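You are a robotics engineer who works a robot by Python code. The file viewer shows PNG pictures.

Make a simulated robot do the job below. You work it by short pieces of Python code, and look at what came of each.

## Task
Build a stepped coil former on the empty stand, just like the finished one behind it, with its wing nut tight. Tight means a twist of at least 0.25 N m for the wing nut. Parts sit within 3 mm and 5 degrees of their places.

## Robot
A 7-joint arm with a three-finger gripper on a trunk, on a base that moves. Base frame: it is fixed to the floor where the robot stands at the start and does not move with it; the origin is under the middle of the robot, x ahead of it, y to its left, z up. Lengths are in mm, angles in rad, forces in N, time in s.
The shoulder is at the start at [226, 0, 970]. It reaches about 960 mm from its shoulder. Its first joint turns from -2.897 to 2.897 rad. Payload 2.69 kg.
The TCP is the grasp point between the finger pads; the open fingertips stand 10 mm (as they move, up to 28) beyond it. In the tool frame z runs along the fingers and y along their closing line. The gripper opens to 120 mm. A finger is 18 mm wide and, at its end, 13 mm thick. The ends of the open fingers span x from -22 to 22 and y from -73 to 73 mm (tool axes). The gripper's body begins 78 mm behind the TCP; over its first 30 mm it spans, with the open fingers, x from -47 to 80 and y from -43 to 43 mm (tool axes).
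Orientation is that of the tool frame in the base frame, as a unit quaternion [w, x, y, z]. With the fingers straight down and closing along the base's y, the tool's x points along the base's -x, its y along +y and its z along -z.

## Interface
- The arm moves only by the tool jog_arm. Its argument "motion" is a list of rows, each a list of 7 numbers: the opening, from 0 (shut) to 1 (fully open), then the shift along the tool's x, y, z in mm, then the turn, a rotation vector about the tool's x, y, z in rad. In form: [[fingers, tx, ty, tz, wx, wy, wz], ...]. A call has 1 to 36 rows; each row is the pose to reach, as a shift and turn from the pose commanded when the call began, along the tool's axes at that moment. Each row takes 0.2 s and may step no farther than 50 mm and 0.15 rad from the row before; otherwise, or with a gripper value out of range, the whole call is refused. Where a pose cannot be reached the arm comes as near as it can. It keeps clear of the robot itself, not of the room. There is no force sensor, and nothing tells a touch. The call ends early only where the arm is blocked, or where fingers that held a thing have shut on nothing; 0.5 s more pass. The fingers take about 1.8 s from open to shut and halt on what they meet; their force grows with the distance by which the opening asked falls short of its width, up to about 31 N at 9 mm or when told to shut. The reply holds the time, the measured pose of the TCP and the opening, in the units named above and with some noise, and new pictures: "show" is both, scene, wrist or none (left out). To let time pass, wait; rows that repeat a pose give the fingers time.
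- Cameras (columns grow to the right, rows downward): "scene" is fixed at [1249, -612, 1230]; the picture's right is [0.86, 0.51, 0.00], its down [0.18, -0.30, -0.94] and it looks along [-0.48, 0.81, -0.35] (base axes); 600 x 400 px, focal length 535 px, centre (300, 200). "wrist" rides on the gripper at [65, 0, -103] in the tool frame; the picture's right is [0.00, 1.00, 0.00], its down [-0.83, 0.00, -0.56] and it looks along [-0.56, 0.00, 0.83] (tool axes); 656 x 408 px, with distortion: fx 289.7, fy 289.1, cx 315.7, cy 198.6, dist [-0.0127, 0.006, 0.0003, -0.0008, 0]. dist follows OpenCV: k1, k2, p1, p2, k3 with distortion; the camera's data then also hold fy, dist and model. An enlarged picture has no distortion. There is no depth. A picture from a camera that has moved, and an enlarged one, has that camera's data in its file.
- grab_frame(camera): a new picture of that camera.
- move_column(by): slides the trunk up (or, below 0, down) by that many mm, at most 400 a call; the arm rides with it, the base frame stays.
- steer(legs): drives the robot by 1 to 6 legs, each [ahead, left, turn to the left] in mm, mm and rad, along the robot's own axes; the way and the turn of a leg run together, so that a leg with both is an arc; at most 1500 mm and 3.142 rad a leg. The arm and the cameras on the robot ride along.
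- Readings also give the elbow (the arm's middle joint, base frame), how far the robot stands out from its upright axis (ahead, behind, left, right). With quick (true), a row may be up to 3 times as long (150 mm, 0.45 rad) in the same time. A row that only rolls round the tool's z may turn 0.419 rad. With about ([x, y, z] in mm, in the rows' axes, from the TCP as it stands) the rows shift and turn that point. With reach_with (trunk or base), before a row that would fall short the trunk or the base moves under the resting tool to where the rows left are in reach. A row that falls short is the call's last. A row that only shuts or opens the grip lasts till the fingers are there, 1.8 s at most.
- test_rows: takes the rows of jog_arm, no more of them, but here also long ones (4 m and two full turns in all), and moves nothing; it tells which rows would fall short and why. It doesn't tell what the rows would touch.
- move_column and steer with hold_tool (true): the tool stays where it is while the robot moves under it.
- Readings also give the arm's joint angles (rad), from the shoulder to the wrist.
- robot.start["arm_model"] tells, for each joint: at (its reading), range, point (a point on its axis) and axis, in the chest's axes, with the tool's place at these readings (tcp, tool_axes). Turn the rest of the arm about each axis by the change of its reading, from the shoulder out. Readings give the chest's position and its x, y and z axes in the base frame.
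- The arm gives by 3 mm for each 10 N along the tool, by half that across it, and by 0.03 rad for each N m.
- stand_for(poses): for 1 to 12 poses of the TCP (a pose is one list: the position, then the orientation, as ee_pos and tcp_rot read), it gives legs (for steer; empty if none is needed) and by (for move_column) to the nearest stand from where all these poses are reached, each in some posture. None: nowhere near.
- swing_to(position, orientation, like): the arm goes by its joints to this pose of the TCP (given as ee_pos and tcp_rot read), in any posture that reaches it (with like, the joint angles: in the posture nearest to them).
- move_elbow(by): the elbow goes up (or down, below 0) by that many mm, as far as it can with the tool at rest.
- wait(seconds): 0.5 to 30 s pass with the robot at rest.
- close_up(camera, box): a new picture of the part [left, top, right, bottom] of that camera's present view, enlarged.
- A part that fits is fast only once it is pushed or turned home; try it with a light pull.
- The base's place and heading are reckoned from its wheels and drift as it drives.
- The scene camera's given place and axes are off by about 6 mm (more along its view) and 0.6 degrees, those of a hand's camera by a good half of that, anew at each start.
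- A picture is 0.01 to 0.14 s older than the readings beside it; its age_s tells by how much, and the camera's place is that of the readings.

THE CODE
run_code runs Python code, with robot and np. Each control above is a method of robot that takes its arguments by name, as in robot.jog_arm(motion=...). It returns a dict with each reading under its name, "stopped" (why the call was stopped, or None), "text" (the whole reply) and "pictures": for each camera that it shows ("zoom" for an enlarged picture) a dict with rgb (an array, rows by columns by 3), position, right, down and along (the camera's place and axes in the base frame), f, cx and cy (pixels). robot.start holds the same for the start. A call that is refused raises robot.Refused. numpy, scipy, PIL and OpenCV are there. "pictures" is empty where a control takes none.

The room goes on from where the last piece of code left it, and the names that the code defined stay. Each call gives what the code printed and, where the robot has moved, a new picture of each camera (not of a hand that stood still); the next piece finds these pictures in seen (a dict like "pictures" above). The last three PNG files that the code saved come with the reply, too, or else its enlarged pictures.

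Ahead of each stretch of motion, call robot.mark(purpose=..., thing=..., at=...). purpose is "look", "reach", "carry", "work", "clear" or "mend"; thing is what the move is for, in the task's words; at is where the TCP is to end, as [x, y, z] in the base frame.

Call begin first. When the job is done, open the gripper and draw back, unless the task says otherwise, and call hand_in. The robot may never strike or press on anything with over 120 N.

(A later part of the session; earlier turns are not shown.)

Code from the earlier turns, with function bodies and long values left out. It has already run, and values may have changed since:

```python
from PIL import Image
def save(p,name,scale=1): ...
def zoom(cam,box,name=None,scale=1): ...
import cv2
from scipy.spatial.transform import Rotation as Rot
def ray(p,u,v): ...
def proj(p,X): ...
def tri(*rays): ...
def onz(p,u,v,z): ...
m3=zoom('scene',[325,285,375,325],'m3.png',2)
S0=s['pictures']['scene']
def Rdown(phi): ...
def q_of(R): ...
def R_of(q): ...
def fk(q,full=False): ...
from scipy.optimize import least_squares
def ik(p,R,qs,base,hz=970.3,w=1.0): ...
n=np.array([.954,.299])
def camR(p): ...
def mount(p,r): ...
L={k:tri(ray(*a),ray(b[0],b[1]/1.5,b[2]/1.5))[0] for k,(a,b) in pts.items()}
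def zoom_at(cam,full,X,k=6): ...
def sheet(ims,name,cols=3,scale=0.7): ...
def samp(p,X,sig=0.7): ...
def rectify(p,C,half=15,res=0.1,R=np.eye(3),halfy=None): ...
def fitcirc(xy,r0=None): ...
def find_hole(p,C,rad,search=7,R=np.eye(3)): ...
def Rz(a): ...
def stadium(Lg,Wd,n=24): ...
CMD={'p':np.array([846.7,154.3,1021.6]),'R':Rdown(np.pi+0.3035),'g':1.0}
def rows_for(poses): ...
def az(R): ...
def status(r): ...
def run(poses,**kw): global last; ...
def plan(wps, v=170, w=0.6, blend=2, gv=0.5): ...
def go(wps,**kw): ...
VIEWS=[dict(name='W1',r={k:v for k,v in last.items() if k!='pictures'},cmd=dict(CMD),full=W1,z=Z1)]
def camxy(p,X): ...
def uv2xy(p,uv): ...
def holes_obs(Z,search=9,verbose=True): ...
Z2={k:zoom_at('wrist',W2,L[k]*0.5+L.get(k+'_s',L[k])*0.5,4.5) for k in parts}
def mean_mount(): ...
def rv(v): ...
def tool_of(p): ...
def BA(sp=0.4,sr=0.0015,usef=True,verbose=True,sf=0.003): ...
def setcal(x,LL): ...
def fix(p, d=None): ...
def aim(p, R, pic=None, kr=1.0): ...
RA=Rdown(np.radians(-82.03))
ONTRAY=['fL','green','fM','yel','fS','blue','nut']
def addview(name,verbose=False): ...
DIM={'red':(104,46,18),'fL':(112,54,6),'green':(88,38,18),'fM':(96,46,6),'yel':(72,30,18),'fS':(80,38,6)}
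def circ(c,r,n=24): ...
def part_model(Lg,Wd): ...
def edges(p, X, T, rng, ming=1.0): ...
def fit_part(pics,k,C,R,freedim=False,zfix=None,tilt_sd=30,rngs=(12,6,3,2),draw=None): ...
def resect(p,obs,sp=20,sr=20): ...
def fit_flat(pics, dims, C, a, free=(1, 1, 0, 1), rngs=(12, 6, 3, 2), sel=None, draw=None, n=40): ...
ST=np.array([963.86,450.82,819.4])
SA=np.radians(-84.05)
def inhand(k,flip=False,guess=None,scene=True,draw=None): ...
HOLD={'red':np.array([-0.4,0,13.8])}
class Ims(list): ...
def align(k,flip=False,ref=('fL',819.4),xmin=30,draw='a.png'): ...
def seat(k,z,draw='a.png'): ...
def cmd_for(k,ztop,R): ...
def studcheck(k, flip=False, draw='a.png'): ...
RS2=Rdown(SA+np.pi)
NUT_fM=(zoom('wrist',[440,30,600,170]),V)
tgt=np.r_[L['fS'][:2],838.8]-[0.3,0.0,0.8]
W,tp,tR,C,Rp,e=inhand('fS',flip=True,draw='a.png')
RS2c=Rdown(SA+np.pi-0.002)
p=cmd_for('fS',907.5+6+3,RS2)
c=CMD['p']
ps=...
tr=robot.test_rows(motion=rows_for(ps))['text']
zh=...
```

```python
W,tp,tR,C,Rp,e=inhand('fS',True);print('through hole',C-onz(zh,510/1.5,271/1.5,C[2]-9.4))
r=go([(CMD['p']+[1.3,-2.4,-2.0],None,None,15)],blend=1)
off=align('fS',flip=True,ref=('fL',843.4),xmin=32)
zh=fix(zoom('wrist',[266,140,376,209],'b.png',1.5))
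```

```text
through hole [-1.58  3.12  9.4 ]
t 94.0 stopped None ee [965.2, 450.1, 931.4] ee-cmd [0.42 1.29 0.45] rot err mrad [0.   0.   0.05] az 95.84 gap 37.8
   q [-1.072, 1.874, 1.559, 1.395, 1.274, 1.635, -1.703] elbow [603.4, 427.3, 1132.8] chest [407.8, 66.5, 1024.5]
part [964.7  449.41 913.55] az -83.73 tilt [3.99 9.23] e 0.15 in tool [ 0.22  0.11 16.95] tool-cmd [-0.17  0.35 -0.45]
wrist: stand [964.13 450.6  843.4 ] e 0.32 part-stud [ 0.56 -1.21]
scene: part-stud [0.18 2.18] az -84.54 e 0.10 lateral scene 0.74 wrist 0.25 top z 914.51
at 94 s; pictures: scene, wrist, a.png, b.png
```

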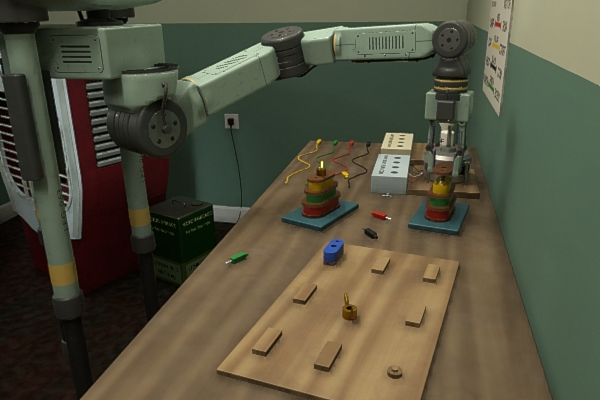

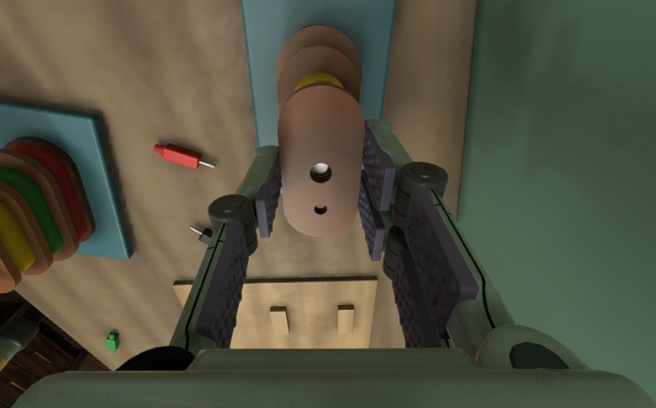

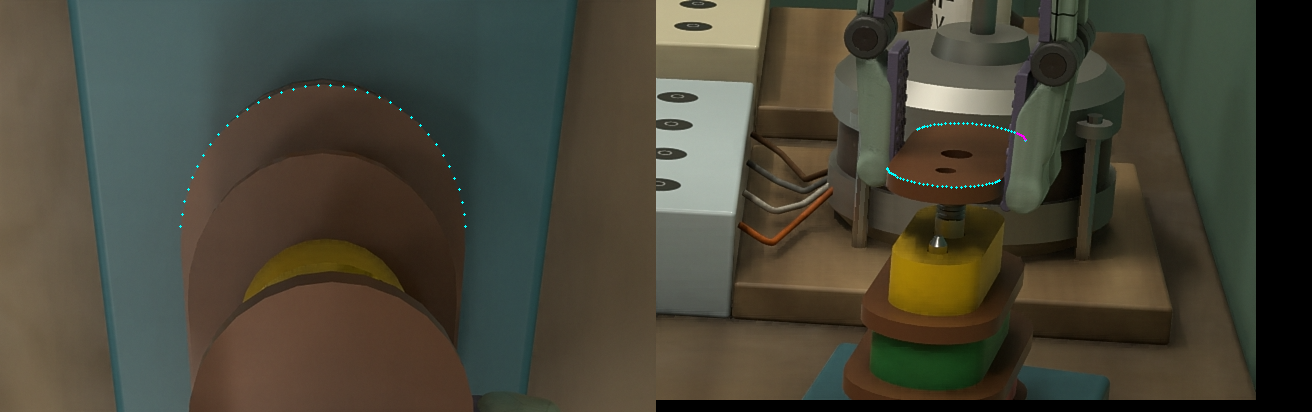

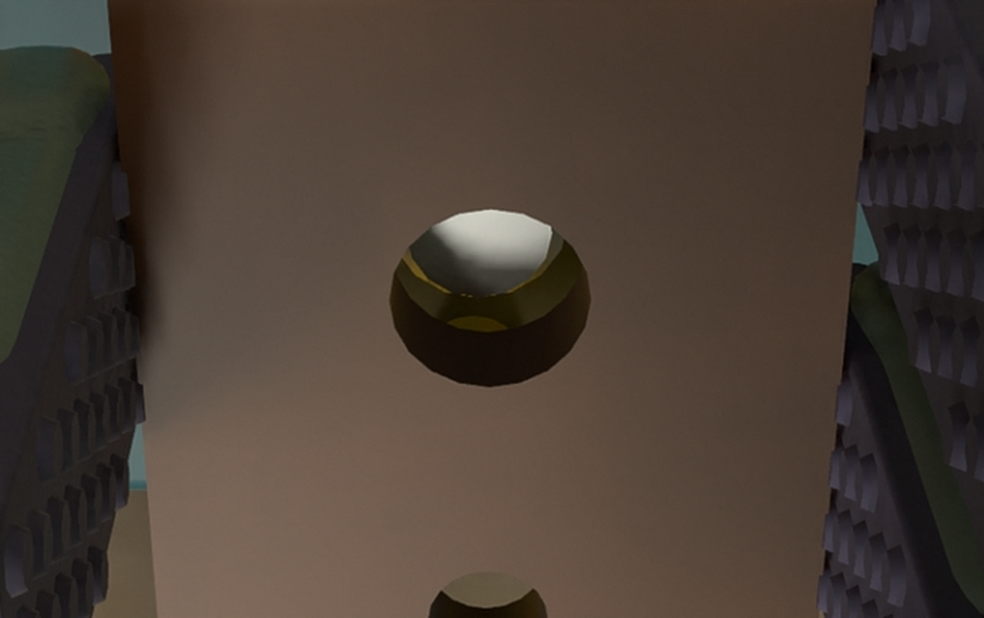

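```python
W,tp,tR,C,Rp,e=inhand('fS',True);print('through hole',C-onz(zh,482/1.5,237/1.5,C[2]-6.8))
p=CMD['p']+[-0.45,0.2,0]
r=go([(p+[0,0,-1],None,None,10),(p+[0,0,-6],None,None,18),(np.r_[p[:2],910.5],None,None,28)],blend=1)
off=studcheck('fS',flip=True)
```

```text
through hole [ 0.39 -0.19  6.8 ]
t 95.5 stopped None ee [965.0, 451.2, 909.7] ee-cmd [ 0.67  2.19 -0.8 ] rot err mrad [0.   0.   0.05] az 95.84 gap 37.8
   q [-1.077, 1.848, 1.58, 1.417, 1.295, 1.604, -1.712] elbow [606.2, 431.8, 1123.8] chest [407.9, 66.5, 1024.5]
part [964.08 451.4  892.67] az -83.69 tilt [0.51 7.5 ] e 0.24 in tool [ 0.27  0.09 16.8 ] tool-cmd [-0.3   2.09 -1.02]
stud r 3.97 fr 1.00 part-stud [0.17 0.3 ] top z 893.36 lateral scene 0.38 wrist 0.24 az scene -84.24
at 96 s; pictures: scene, wrist, a.png
```

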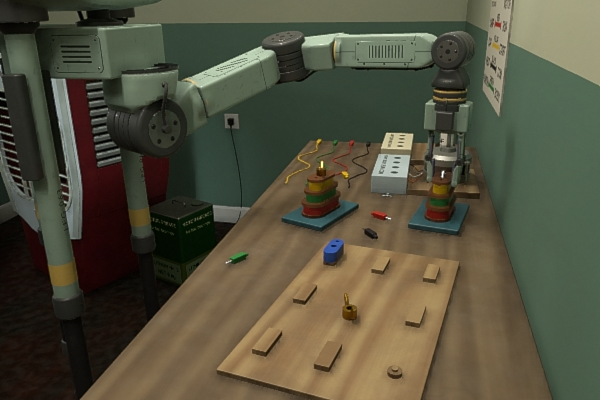

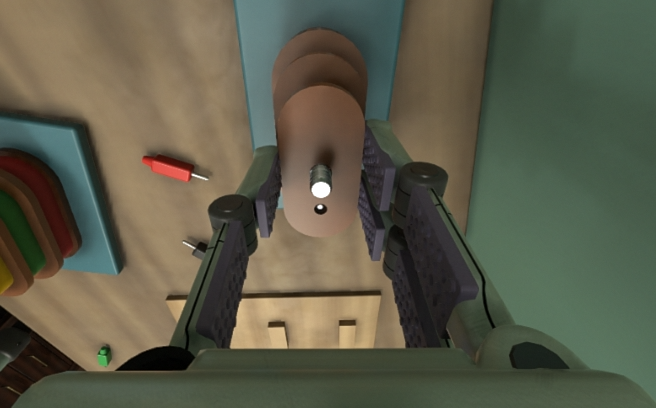

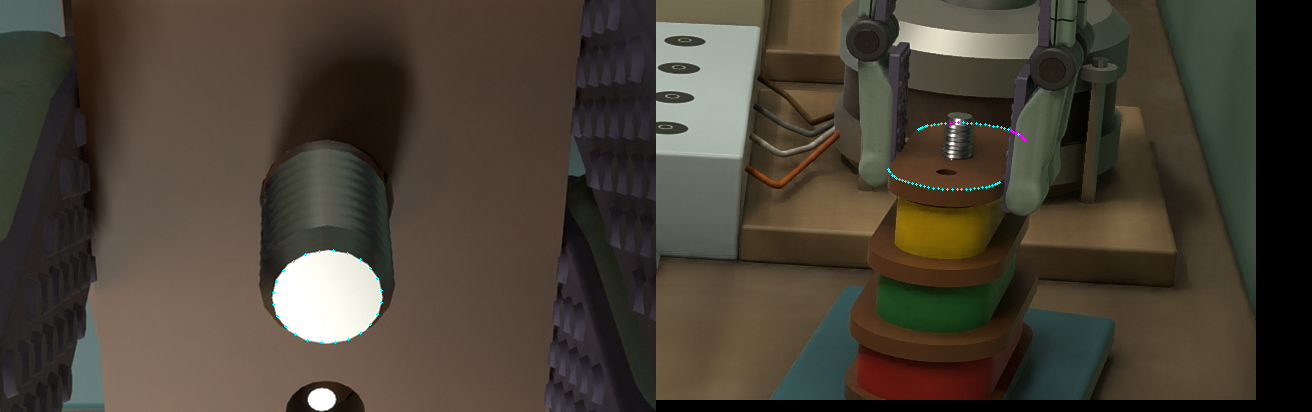

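```python
r=go([(CMD['p']+[0,0,-2.8],None,None,15)],blend=1)
off=studcheck('fS',flip=True)
zn1=fix(Z2['nut'],VIEWS[1]['d']);zn2=fix(NUT_fM[0]);zn3=fix(m3)
sheet([zn1['rgb'],zn2['rgb']],'b.png',1,1.5)
```

```text
t 96.2 stopped None ee [965.0, 451.4, 908.4] ee-cmd [0.67 2.39 0.7 ] rot err mrad [0.   0.   0.05] az 95.84 gap 37.8
   q [-1.077, 1.847, 1.583, 1.415, 1.297, 1.602, -1.71] elbow [605.2, 429.9, 1123.9] chest [407.8, 66.3, 1024.5]
part [963.7  450.85 891.15] az -83.79 tilt [0.09 8.52] e 0.24 in tool [ 0.25  0.1  16.83] tool-cmd [-0.69  1.56  0.28]
stud r 3.98 fr 1.00 part-stud [0.48 0.73] top z 891.69 lateral scene 0.83 wrist 0.65 az scene -84.41
at 96 s; pictures: scene, wrist, a.png, b.png
```

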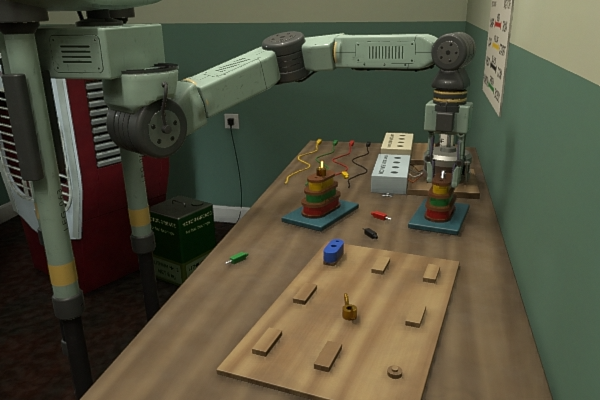

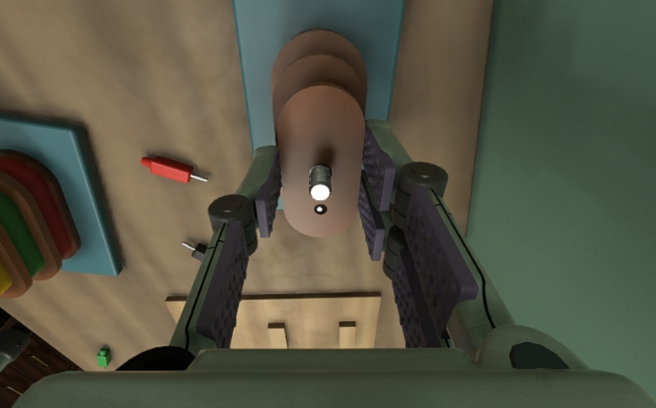

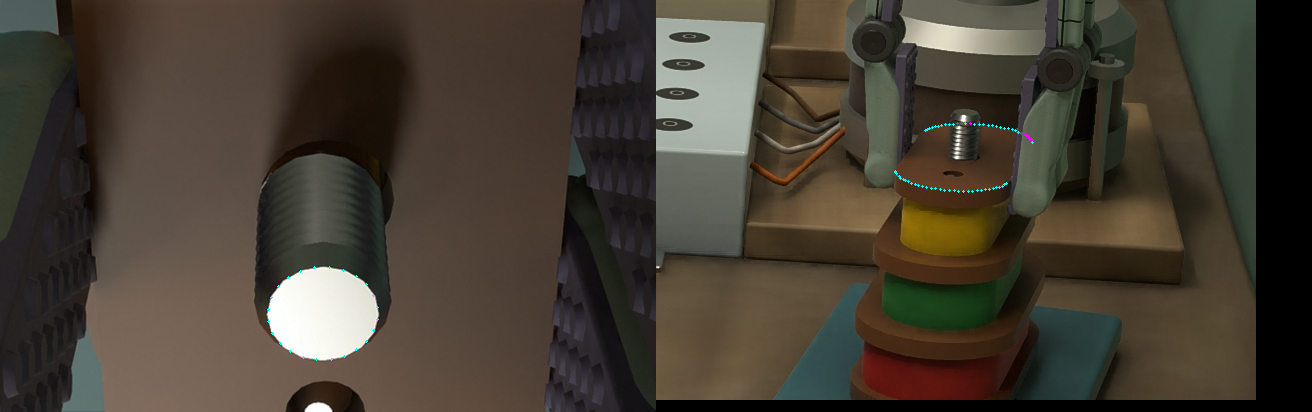

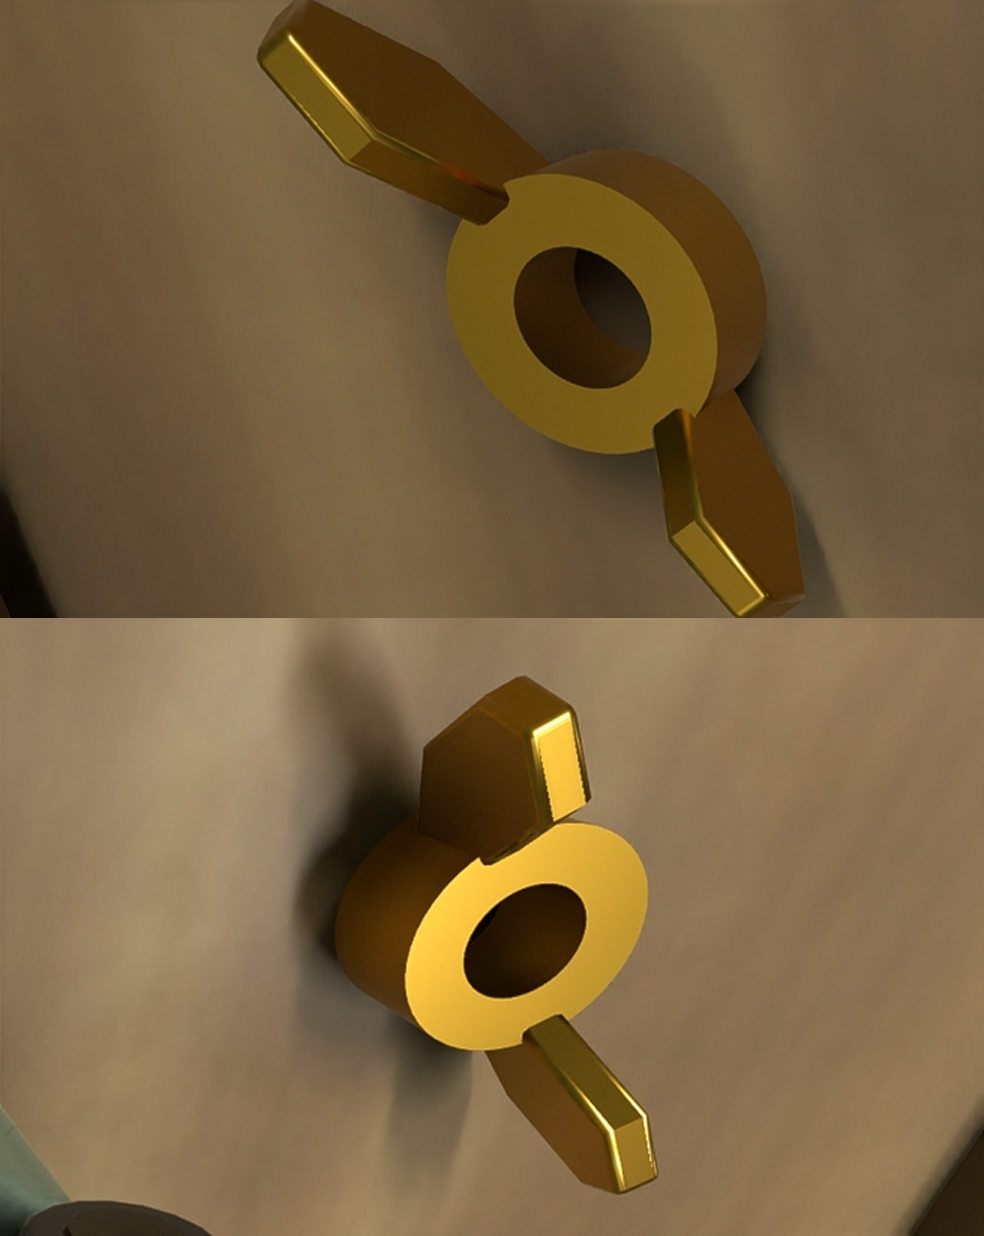

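```python
N0=L['nut'].copy()
c2=find_hole(zn2,N0,5.3,3)[0];zn2c=dict(zn2);zn2c['position']=zn2['position']-(c2-N0)
for nm,a,b in [('tipA',(274,48),(552,721)),('inA',(360,150),(570,813)),('inB',(684,528),(628,1124)),('tipB',(752,608),(636,1184)),('rootA',(496,214),(500,858)),('rootB',(668,417),(544,1021))]:
    X,e=tri(ray(zn1,a[0]/1.5,a[1]/1.5),ray(zn2c,b[0]/1.5,(b[1]-618)/1.5));d=X-N0;print(nm,d,e,np.hypot(*d[:2]),np.degrees(np.arctan2(d[1],d[0])))
print(find_hole(zn1,N0,10.7,1),find_hole(zn1,N0,5.3,1))
p=CMD['p']+[0,0,18]
for sg in (1,-1):
    rows=[[0.3,0,0,-18,0,0,sg*0.15*(i+1)] for i in range(36)]
    try: print(sg,robot.test_rows(motion=rows)['text'])
    except Exception as ex: print(ex)
```

```text
tipA [ 15.51 -18.08  10.67] [0.16 0.16] 23.8167309079137 -49.37064771998578
inA [ 10.47 -12.19  10.98] [0. 0.] 16.06608263040566 -49.348517258789435
inB [-10.52  12.17  11.01] [0.09 0.09] 16.09271761725735 130.84360947398375
tipB [-15.41  18.04  10.65] [0.01 0.01] 23.72840936572117 130.5086223179768
rootA [ 6.12 -6.78 -0.47] [0.07 0.07] 9.135186273514883 -47.90013553904346
rootB [-6.14  6.8  -0.01] [0.01 0.01] 9.162127055674024 132.09921451525648
(array([963.77,   3.55, 821.23]), np.float64(10.54204588638884), np.float64(0.002907208906631098), np.float64(0.8958333333333334)) (array([963.78,   3.55, 821.23]), np.float64(5.348481436171679), np.float64(0.009811690610013635), np.float64(1.0))
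1 would fall short: row 33, 34, 35, 36 (row 33: joint 7 at its end (1 is at the shoulder); short by 1.0 mm and 0.192 rad; another posture of the arm reaches the last pose; with reach_with the robot looks for a place from which the rows are in reach)
-1 would fall short: row 10, 11, 12, 13, 14, 15, 16, 17, 18, 19, 20, 21, 22, 23, 24, 25, 26, 27, 28, 29, 30, 31 (row 10: joint 2, 7 at its end (1 is at the shoulder); short by 1.0 mm and 0.052 rad; another posture of the arm reaches the last pose; with reach_with the robot looks for a place from which the rows are in reach)
at 96 s; pictures: scene, wrist
```

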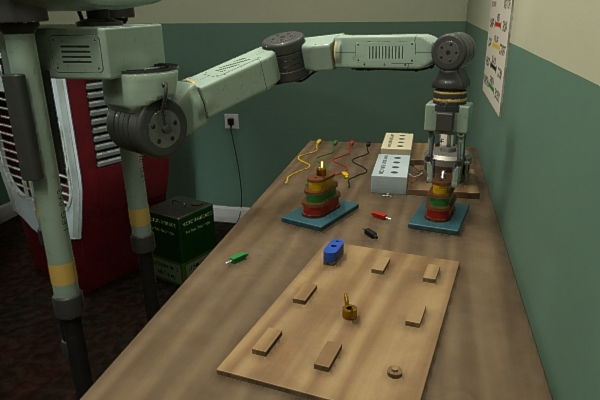

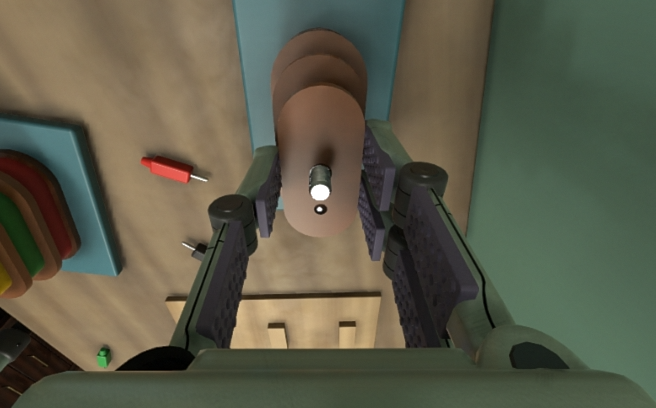

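```python
Wf=fix(seen['wrist'])
for uv in [(492,10),(487,140),(484,215)]:
    X=onz(Wf,*uv,801.4);print('bench back edge',X,(X-ST)[:2]@n)
robot.mark(purpose='clear',thing='small top flange',at=[968,392,940])
p=CMD['p'].copy()
r=run([(p,CMD['R'],52/120)])
RN=Rdown(np.radians(-35.0))
tgt=np.array([963.5,3.6,836.8])
robot.mark(purpose='reach',thing='wing nut',at=list(map(float,tgt)))
ps=plan([(p+[0,0,25],None,None,100),([968,392,940],None,None),(tgt+[0,0,52],RN,44),(tgt,RN,38,70)],v=200,w=0.72)
r=run(ps)
zn=fix(zoom('wrist',[240,110,410,217],'a.png',1.6));zs=fix(zoom_at('scene',fix(S0),L['nut'],6));save(zs,'b.png',1.6)
tp,tR=tool_of(zoom('wrist',[0,0,656,408]));C=find_hole(zn,L['nut'],5.35,4);print(C,tR.T@(C[0]-tp))
```

```text
bench back edge [1062.26  526.3   801.4 ] 116.44385034324553
bench back edge [1095.69  444.54  801.4 ] 123.8938356422022
bench back edge [1124.6   374.05  801.4 ] 130.387953502713
t 97.0 stopped None ee [964.9, 451.5, 908.3] ee-cmd [0.57 2.49 0.6 ] rot err mrad [0.   0.   0.05] az 95.84 gap 52.0
   q [-1.077, 1.847, 1.583, 1.417, 1.297, 1.602, -1.712] elbow [602.1, 433.3, 1124.3] chest [407.9, 66.4, 1024.5]
t 102.4 stopped None ee [962.4, 4.3, 836.8] ee-cmd [-1.1  0.7  0. ] rot err mrad [ 1.91 -0.6   1.52] az -34.91 gap 37.7
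   q [-0.463, 1.698, 1.534, 1.923, 1.442, 1.562, -0.548] elbow [784.5, 318.2, 1073.8] chest [407.8, 66.4, 1024.1]
(array([963.52,   3.11, 821.23]), np.float64(5.383373194672574), np.float64(0.00712492735947734), np.float64(1.0)) [ 0.45  0.41 17.43]
at 102 s; pictures: scene, wrist, a.png, b.png
```

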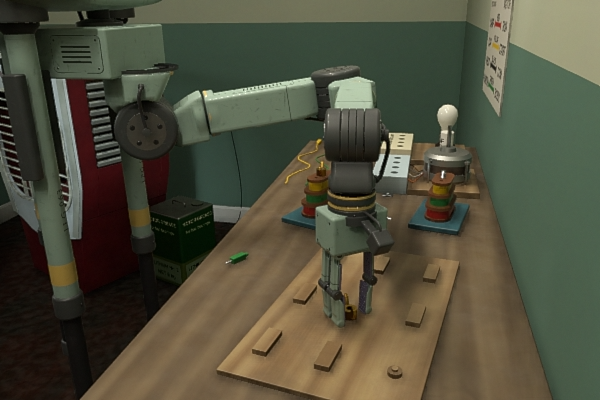

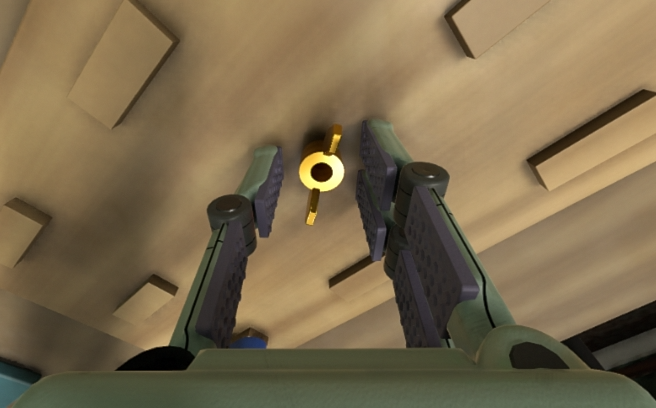

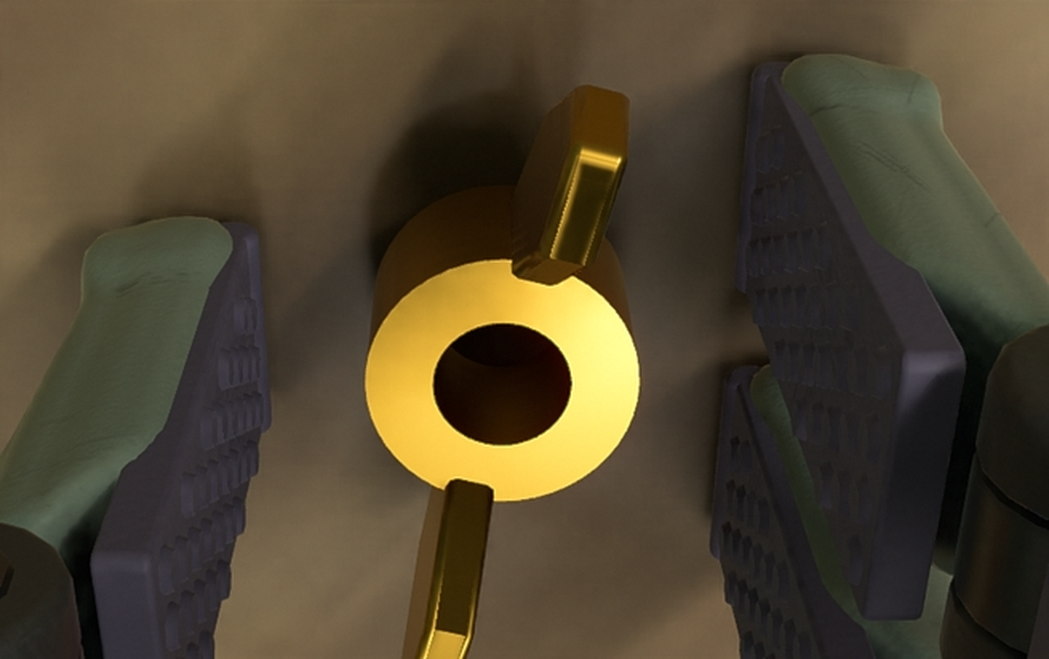

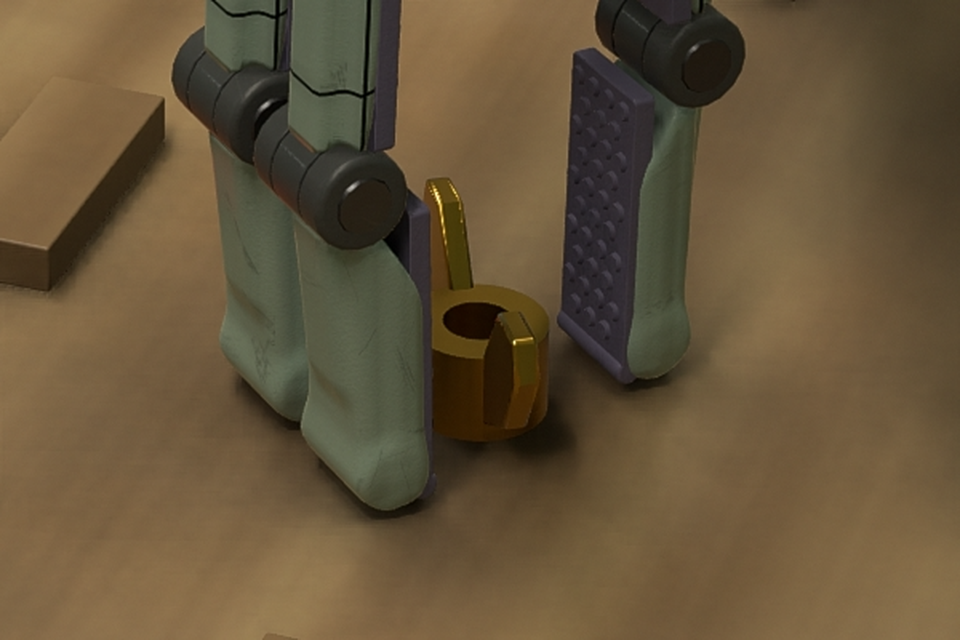

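```python
r=run([(CMD['p'],CMD['R'],10/120)])
ONTRAY.remove('nut')
def fit_nut(pics,C,rngs=(12,6,3,2),tilt_sd=30,draw=None,R=np.eye(3),rad=(10.54,5.36),free=(1,1,1,1,1)):
    a=[circ([0,0,0],rad[0],72),circ([0,0,0],rad[1],48)];P=np.concatenate([i[0] for i in a]);N=np.concatenate([i[1] for i in a]);x=np.zeros(5)
    def geo(x): RR=rv(np.r_[x[3:5],0]/1000)@R;return C+x[:3]+P@RR.T,np.cross([0,0,1],N)@RR.T
    for rng in rngs:
        X,T=geo(x);E=[edges(p,X,T,rng,2.0) for p in pics]
        def f(x):
            X,_=geo(x*free);return np.concatenate([((proj(p,X)-e[0])*e[1]).sum(1)[e[2]]/0.3 for p,e in zip(pics,E)]+[x[3:5]/tilt_sd,x[:3]/100])
        r=least_squares(f,x,loss='cauchy',f_scale=max(1,rng/2));x=r.x*free
    if draw is not None:
        for p,e in zip(pics,E):
            im=p['rgb'].copy()
            for (u,v),ok in zip(proj(p,geo(x)[0]),e[2]): cv2.circle(im,(int(u),int(v)),1,(0,255,255) if ok else (255,0,255),-1)
            draw.append(im)
    return C+x[:3],(rv(np.r_[x[3:5],0]/1000)@R)[:,2],np.median(np.abs(r.fun))*0.3
HOLD['nut']=np.array([0.8,0.4,16.5])
def nut_in_hand(ims):
    z=zoom('wrist',[256,130,386,212]);tp,tR=tool_of(z);z=fix(z)
    C0=find_hole(z,tp+tR@HOLD['nut'],5.36,3)[0]
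    C,ax,e=fit_nut([z],C0,draw=ims,rngs=(8,4,3,2));HOLD['nut']=tR.T@(C-tp)
    print('nut',C,'axis',ax[:2]*1000,'e %.2f'%e,'in tool',HOLD['nut'],'axis in tool',(tR.T@ax)[:2]*1000,'tool-cmd',tp-CMD['p'])
    return z,tp,tR,C,ax
ims=[];z,tp,tR,C,ax=nut_in_hand(ims)
zs=fix(zoom_at('scene',fix(S0),L['nut'],6));print(fit_nut([zs],L['nut'],draw=ims,rngs=(5,3,2),free=(1,1,0,1,1)))
sheet(ims,'a.png',2,1.0)
```

```text
t 103.4 stopped None ee [962.4, 4.3, 836.6] ee-cmd [-1.1  0.7 -0.2] rot err mrad [ 1.91 -0.6   1.52] az -34.91 gap 19.7
   q [-0.463, 1.698, 1.534, 1.923, 1.442, 1.562, -0.548] elbow [784.5, 318.2, 1073.8] chest [407.9, 66.4, 1024.1]
nut [964.1    2.64 822.56] axis [2.29 0.19] e 0.24 in tool [ 1.19  0.58 16.  ] axis in tool [ 3.32 -4.06] tool-cmd [-0.09  0.17  1.76]
(array([963.65,   3.41, 821.23]), array([0.01, 0.  , 1.  ]), np.float64(0.3056519435373936))
at 103 s; pictures: scene, wrist, a.png
```

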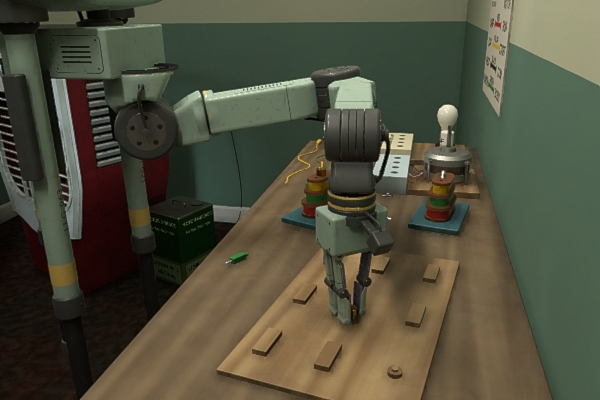

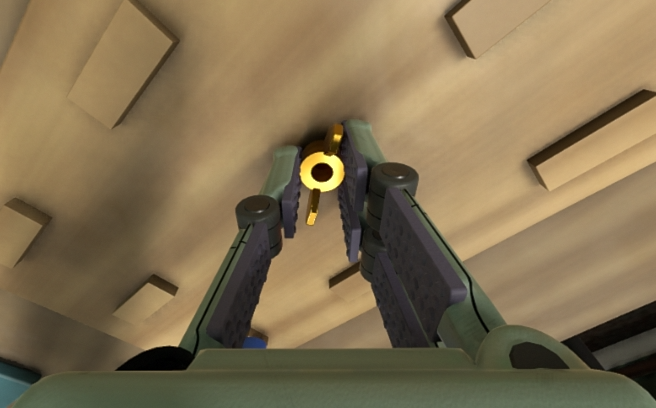

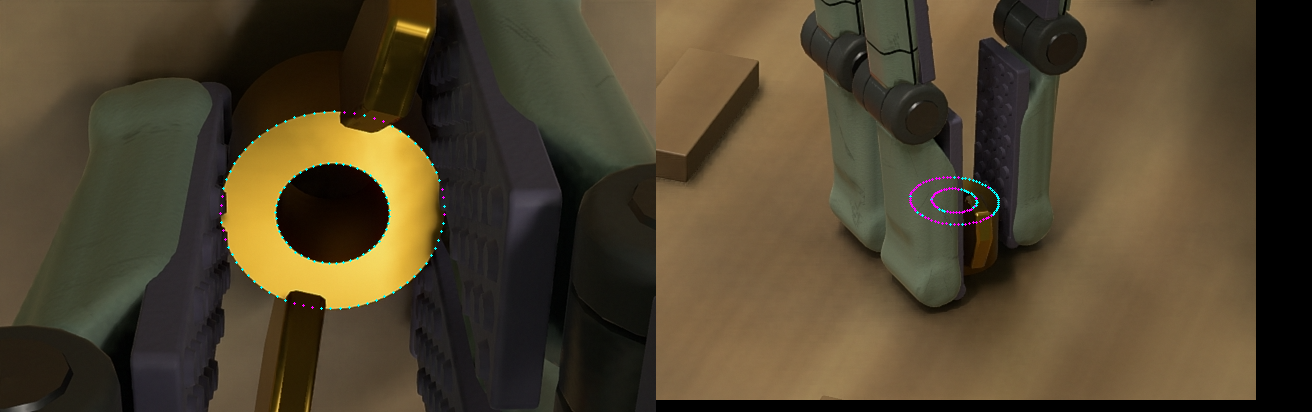

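```python
A0=165.0
def Raz(a): return Rdown(np.radians(a))
p=np.r_[ST[:2],940.2]-Raz(A0)@[0.2,0.45,0]-[0.2,0.9,0];c=CMD['p']
ps=plan([(c+[0,0,40],None,None,90),([963.5,185,925],Raz(65),None),(p+[0,-70,15],Raz(A0-8),None),(p+[0,0,11],Raz(A0),None,130),(p,None,None,35)],v=200,w=0.73)
tr=robot.test_rows(motion=rows_for(ps))['text'];print(len(ps),tr)
if tr.startswith('every'):
    robot.mark(purpose='carry',thing='wing nut onto the stud',at=[float(p[0]),float(p[1]),935.0])
    r=run(ps)
    ims=[];z,tp,tR,C,ax=nut_in_hand(ims)
    zs=fix(zoom_at('scene',fix(S0),ST+[0,0,88],6));save(zs,'a.png',1.8)
    zb=fix(zoom('wrist',[220,70,420,205],'b.png',1.8))
```

```text
32 would fall short: row 26, 27, 28, 29, 30, 31, 32 (row 26: joint 6, 7 at its end (1 is at the shoulder); short by 2.0 mm and 0.332 rad; another posture of the arm reaches the last pose; with reach_with the robot looks for a place from which the rows are in reach)
at 103 s; pictures: scene, wrist
```

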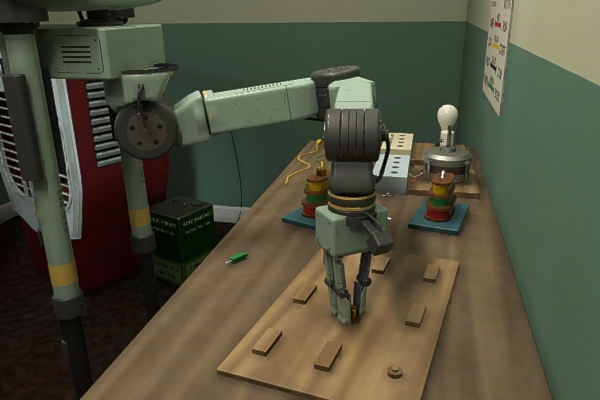

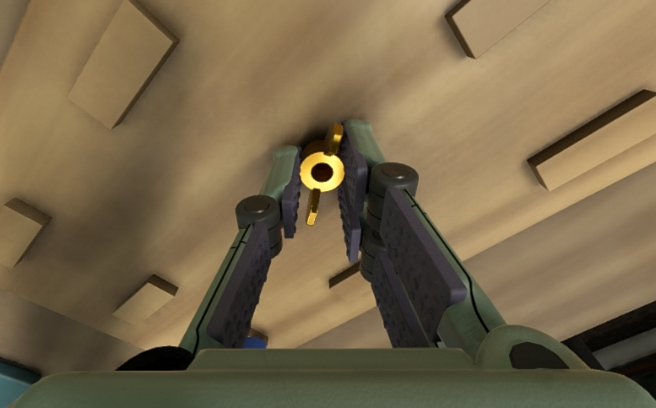

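```python
A0=160.0
p=np.r_[ST[:2],940.2]-Raz(A0)@[0.2,0.45,0]-[0.2,0.9,0];c=CMD['p']
ps=plan([(c+[0,0,40],None,None,90),([963.5,190,925],Raz(52),None),(p+[0,-70,15],Raz(A0-22),None),(p+[0,0,11],Raz(A0),None,130),(p,None,None,35)],v=200,w=0.73)
tr=robot.test_rows(motion=rows_for(ps))['text'];print(len(ps),tr)
if tr.startswith('every'):
    robot.mark(purpose='carry',thing='wing nut onto the stud',at=[float(p[0]),float(p[1]),935.0])
    r=run(ps)
    ims=[];z,tp,tR,C,ax=nut_in_hand(ims)
    zs=fix(zoom_at('scene',fix(S0),ST+[0,0,88],6));save(zs,'a.png',1.8)
    zb=fix(zoom('wrist',[220,70,420,205],'b.png',1.8))
```

```text
30 would fall short: row 26, 27, 28, 29, 30 (row 26: joint 7 at its end (1 is at the shoulder); short by 2.0 mm and 0.506 rad; another posture of the arm reaches the last pose; with reach_with the robot looks for a place from which the rows are in reach)
at 103 s; pictures: scene, wrist
```

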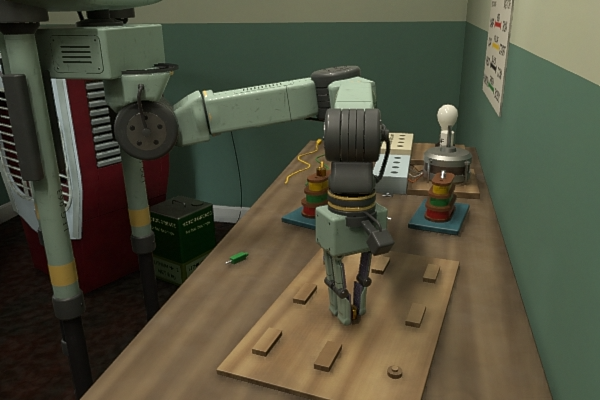

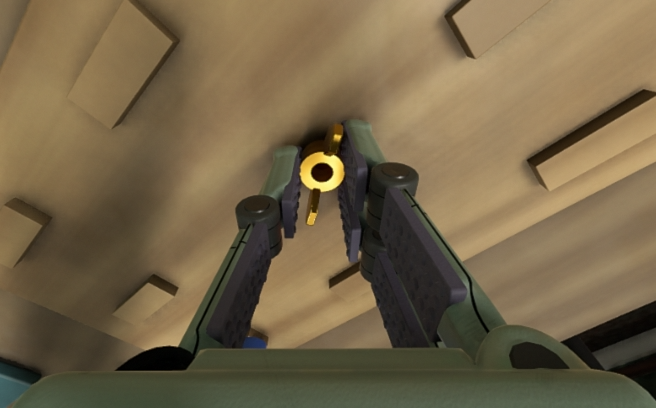

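```python
def rows_for(poses):
    out=[];prev=np.zeros(3)
    for p,R,g in poses:
        w=Rot.from_matrix(CMD['R'].T@R).as_rotvec();a=np.linalg.norm(w)
        if a>1e-9: w=min([w*(1+k*2*np.pi/a) for k in (-2,-1,0,1)],key=lambda v:np.linalg.norm(v-prev))
        prev=w;out.append([float(np.clip(g,0,1))]+[round(float(v),4) for v in CMD['R'].T@(np.array(p)-CMD['p'])]+[round(float(v),6) for v in w])
    return out
A0=163.0
p=np.r_[ST[:2],940.2]-Raz(A0)@[0.2,0.45,0]-[0.2,0.9,0];c=CMD['p']
ps=plan([(c+[0,0,40],None,None,90),([963.5,190,925],Raz(55),None),(p+[0,-70,15],Raz(A0-18),None),(p+[0,0,11],Raz(A0),None,130),(p,None,None,35)],v=200,w=0.73)
tr=robot.test_rows(motion=rows_for(ps))['text'];print(len(ps),tr)
if tr.startswith('every'):
    robot.mark(purpose='carry',thing='wing nut onto the stud',at=[float(p[0]),float(p[1]),935.0])
    r=run(ps)
    ims=[];z,tp,tR,C,ax=nut_in_hand(ims)
    zs=fix(zoom_at('scene',fix(S0),ST+[0,0,88],6));save(zs,'a.png',1.8)
    zb=fix(zoom('wrist',[220,70,420,205],'b.png',1.8))
```

```text
31 every row is in reach
t 110.0 stopped None ee [965.0, 449.5, 940.5] ee-cmd [1.28 0.07 0.3 ] rot err mrad [0.   0.   3.58] az 163.20 gap 19.7
   q [-1.066, 1.948, 1.627, 1.381, 1.192, 1.592, -2.85] elbow [605.6, 419.2, 1156.4] chest [407.9, 66.5, 1024.0]
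nut [963.26 450.83 923.75] axis [-0.39 -4.39] e 0.07 in tool [ 1.2   0.57 15.97] axis in tool [-0.19 -5.19] tool-cmd [ 0.53  0.52 -0.48]
at 110 s; pictures: scene, wrist, a.png, b.png
```

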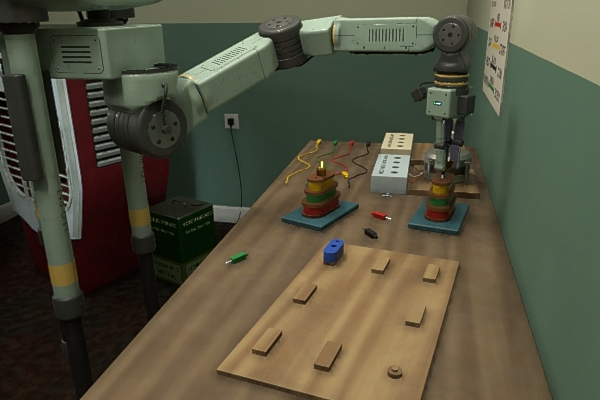

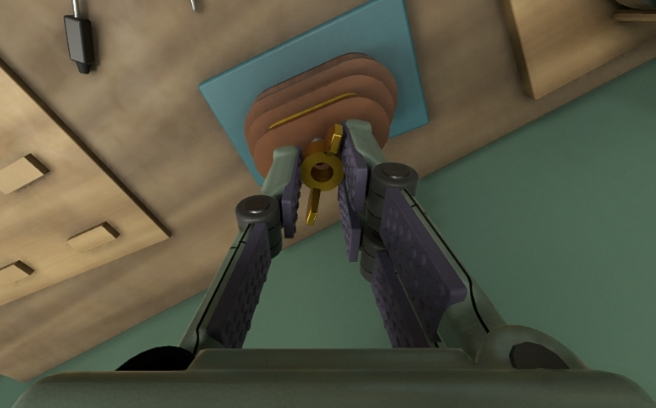

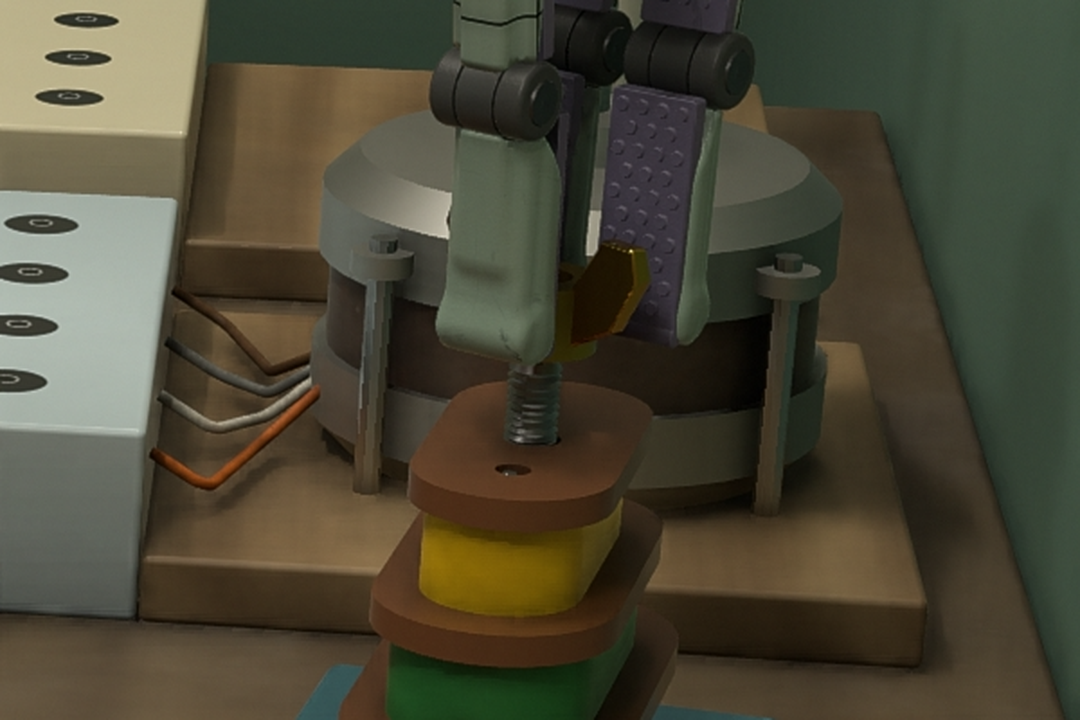

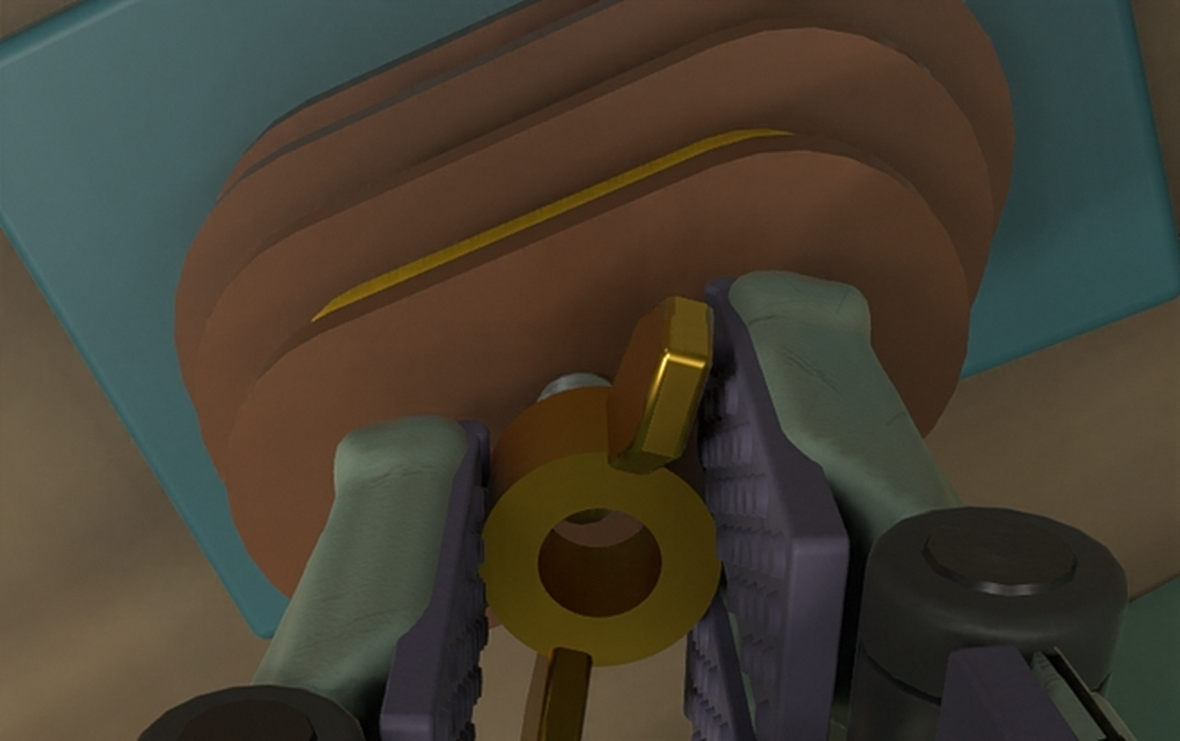

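```python
ims=Ims()
F,a,e=fit_flat([zb],DIM['fS'],np.r_[C[:2]+[0,0],891.45],SA,free=(1,1,1,1),draw=ims,rngs=(7,5,3,2));print('flange',F,a,e,'nut-flange',C-F,'nut-stud',(C-F)[:2]+[0.48,0.65])
dd=(ST-S0['position'])[:2];dd/=np.linalg.norm(dd);LAT=np.array([dd[1],-dd[0],0])
def side(zs,zc=905,half=28,hy=24):
    im=rectify(zs,np.r_[ST[:2],zc],half,0.06,np.stack([LAT,[0,0,1],[0,0,0]],1),hy)
    im=np.clip(255*(im/255)**0.65,0,255).astype(np.uint8).copy()
    for z in range(int(zc-hy)+1,int(zc+hy),2): cv2.putText(im,'- %d'%z,(0,int((zc+hy-z)/0.06)+4),0,0.45,(255,255,0))
    for x in (-10.54,0,10.54):
        for v in range(0,im.shape[0],12): cv2.circle(im,(int(round((x+half)/0.06)),v),1,(0,255,255),-1)
    return im
Image.fromarray(side(zs)).save('b.png')
zz=fix(zoom('wrist',[266,122,376,191]));im=np.clip(255*(zz['rgb']/255)**0.65,0,255).astype(np.uint8).copy()
Sx=F-[0.48,0.65,0]
for c_,r_ in ((F,5.4),(Sx+[0,0,16.05],4.0),(Sx+[0,0,14],4.9),(C-[0,0,14],10.54),(C-[0,0,14],5.36)):
    for u,v in proj(zz,circ(c_,r_,40)[0]): cv2.circle(im,(int(u),int(v)),1,(0,255,255),-1)
sheet(ims+[im],'a.png',1,1.5)
```

```text
flange [963.82 449.99 891.5 ] -83.54913372948236 0.13736164096895664 nut-flange [-0.57  0.85 32.24] nut-stud [-0.09  1.5 ]
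at 110 s; pictures: b.png, a.png
```

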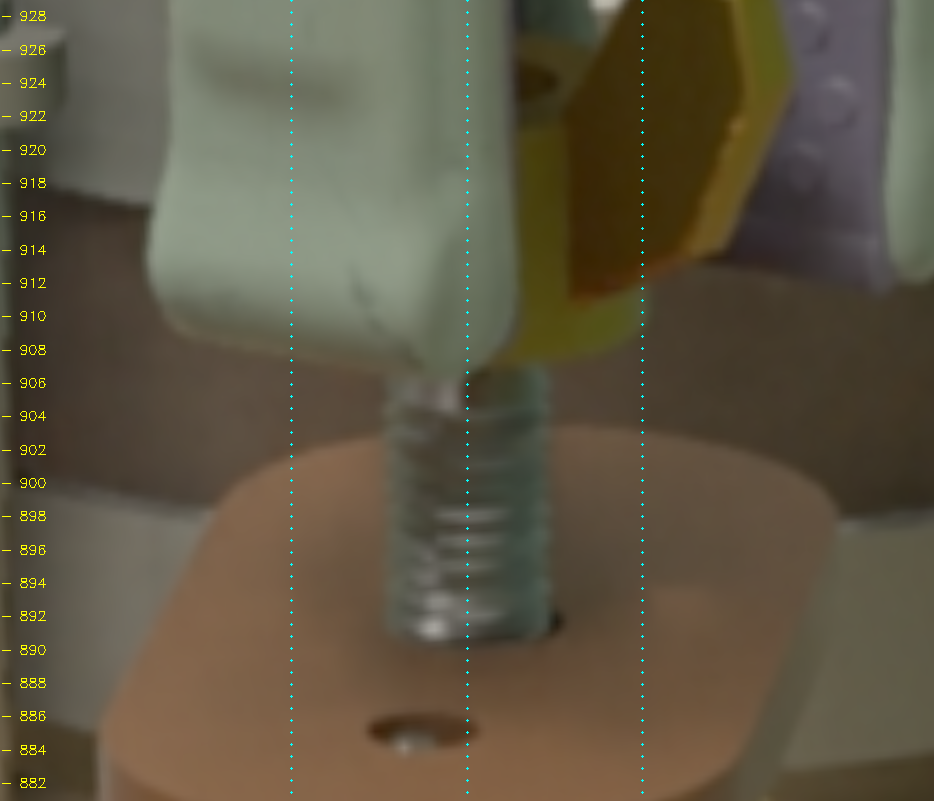

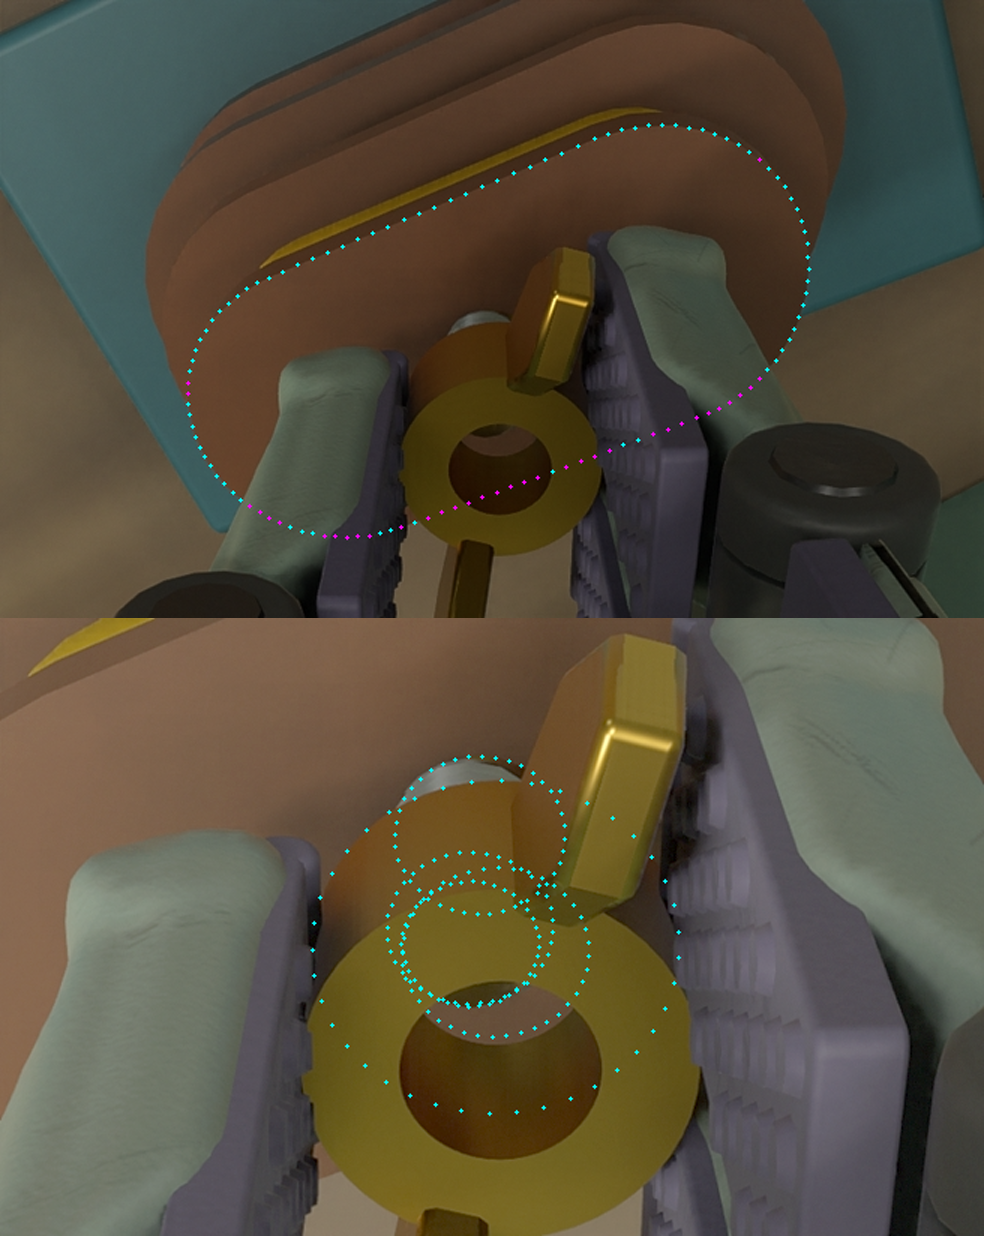

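```python
p=CMD['p']+[0.0,-1.2,0]
r=go([(p+[0,0,-1],None,None,5),(p+[0,0,-6.8],None,None,12)],blend=1)
FOFF=np.array([0.48,0.65])
def nutcheck(pic=True):
    ims=Ims();z,tp,tR,C,ax=nut_in_hand(ims)
    zb=fix(zoom('wrist',[200,70,440,240]))
    F,a,e=fit_flat([zb],DIM['fS'],np.r_[C[:2]+FOFF,891.45],SA,free=(1,1,1,1),draw=ims,rngs=(7,5,3,2))
    print('flange',F,'az %.2f e %.2f'%(a,e),'nut-stud',(C-F)[:2]+FOFF,'gap under nut %.2f'%(C[2]-F[2]-14))
    zs=fix(zoom_at('scene',fix(S0),ST+[0,0,88],6))
    if pic:
        ims=[np.clip(255*(i/255)**0.75,0,255).astype(np.uint8) for i in ims]
        sd_=side(zs);o=np.zeros((824,656+sd_.shape[1],3),np.uint8);o[:412,:656]=ims[0][:412];o[412:,:656]=ims[1][:412];o[:sd_.shape[0],656:]=sd_
        Image.fromarray(o).save('a.png')
    return C[2]-F[2]-14
nutcheck()
```

```text
t 111.3 stopped None ee [964.8, 448.5, 934.4] ee-cmd [1.08 0.27 1.  ] rot err mrad [0.   0.   3.58] az 163.20 gap 19.7
   q [-1.07, 1.941, 1.632, 1.395, 1.196, 1.58, -2.859] elbow [603.1, 419.7, 1151.9] chest [407.8, 66.4, 1024.0]
nut [963.01 448.65 918.3 ] axis [-3.75 -3.23] e 0.11 in tool [ 1.18  0.58 16.02] axis in tool [ 1.68 -5.27] tool-cmd [ 0.23 -0.45  0.93]
flange [963.84 449.75 892.37] az -83.84 e 0.15 nut-stud [-0.35 -0.45] gap under nut 11.93
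at 111 s; pictures: scene, wrist, a.png
```

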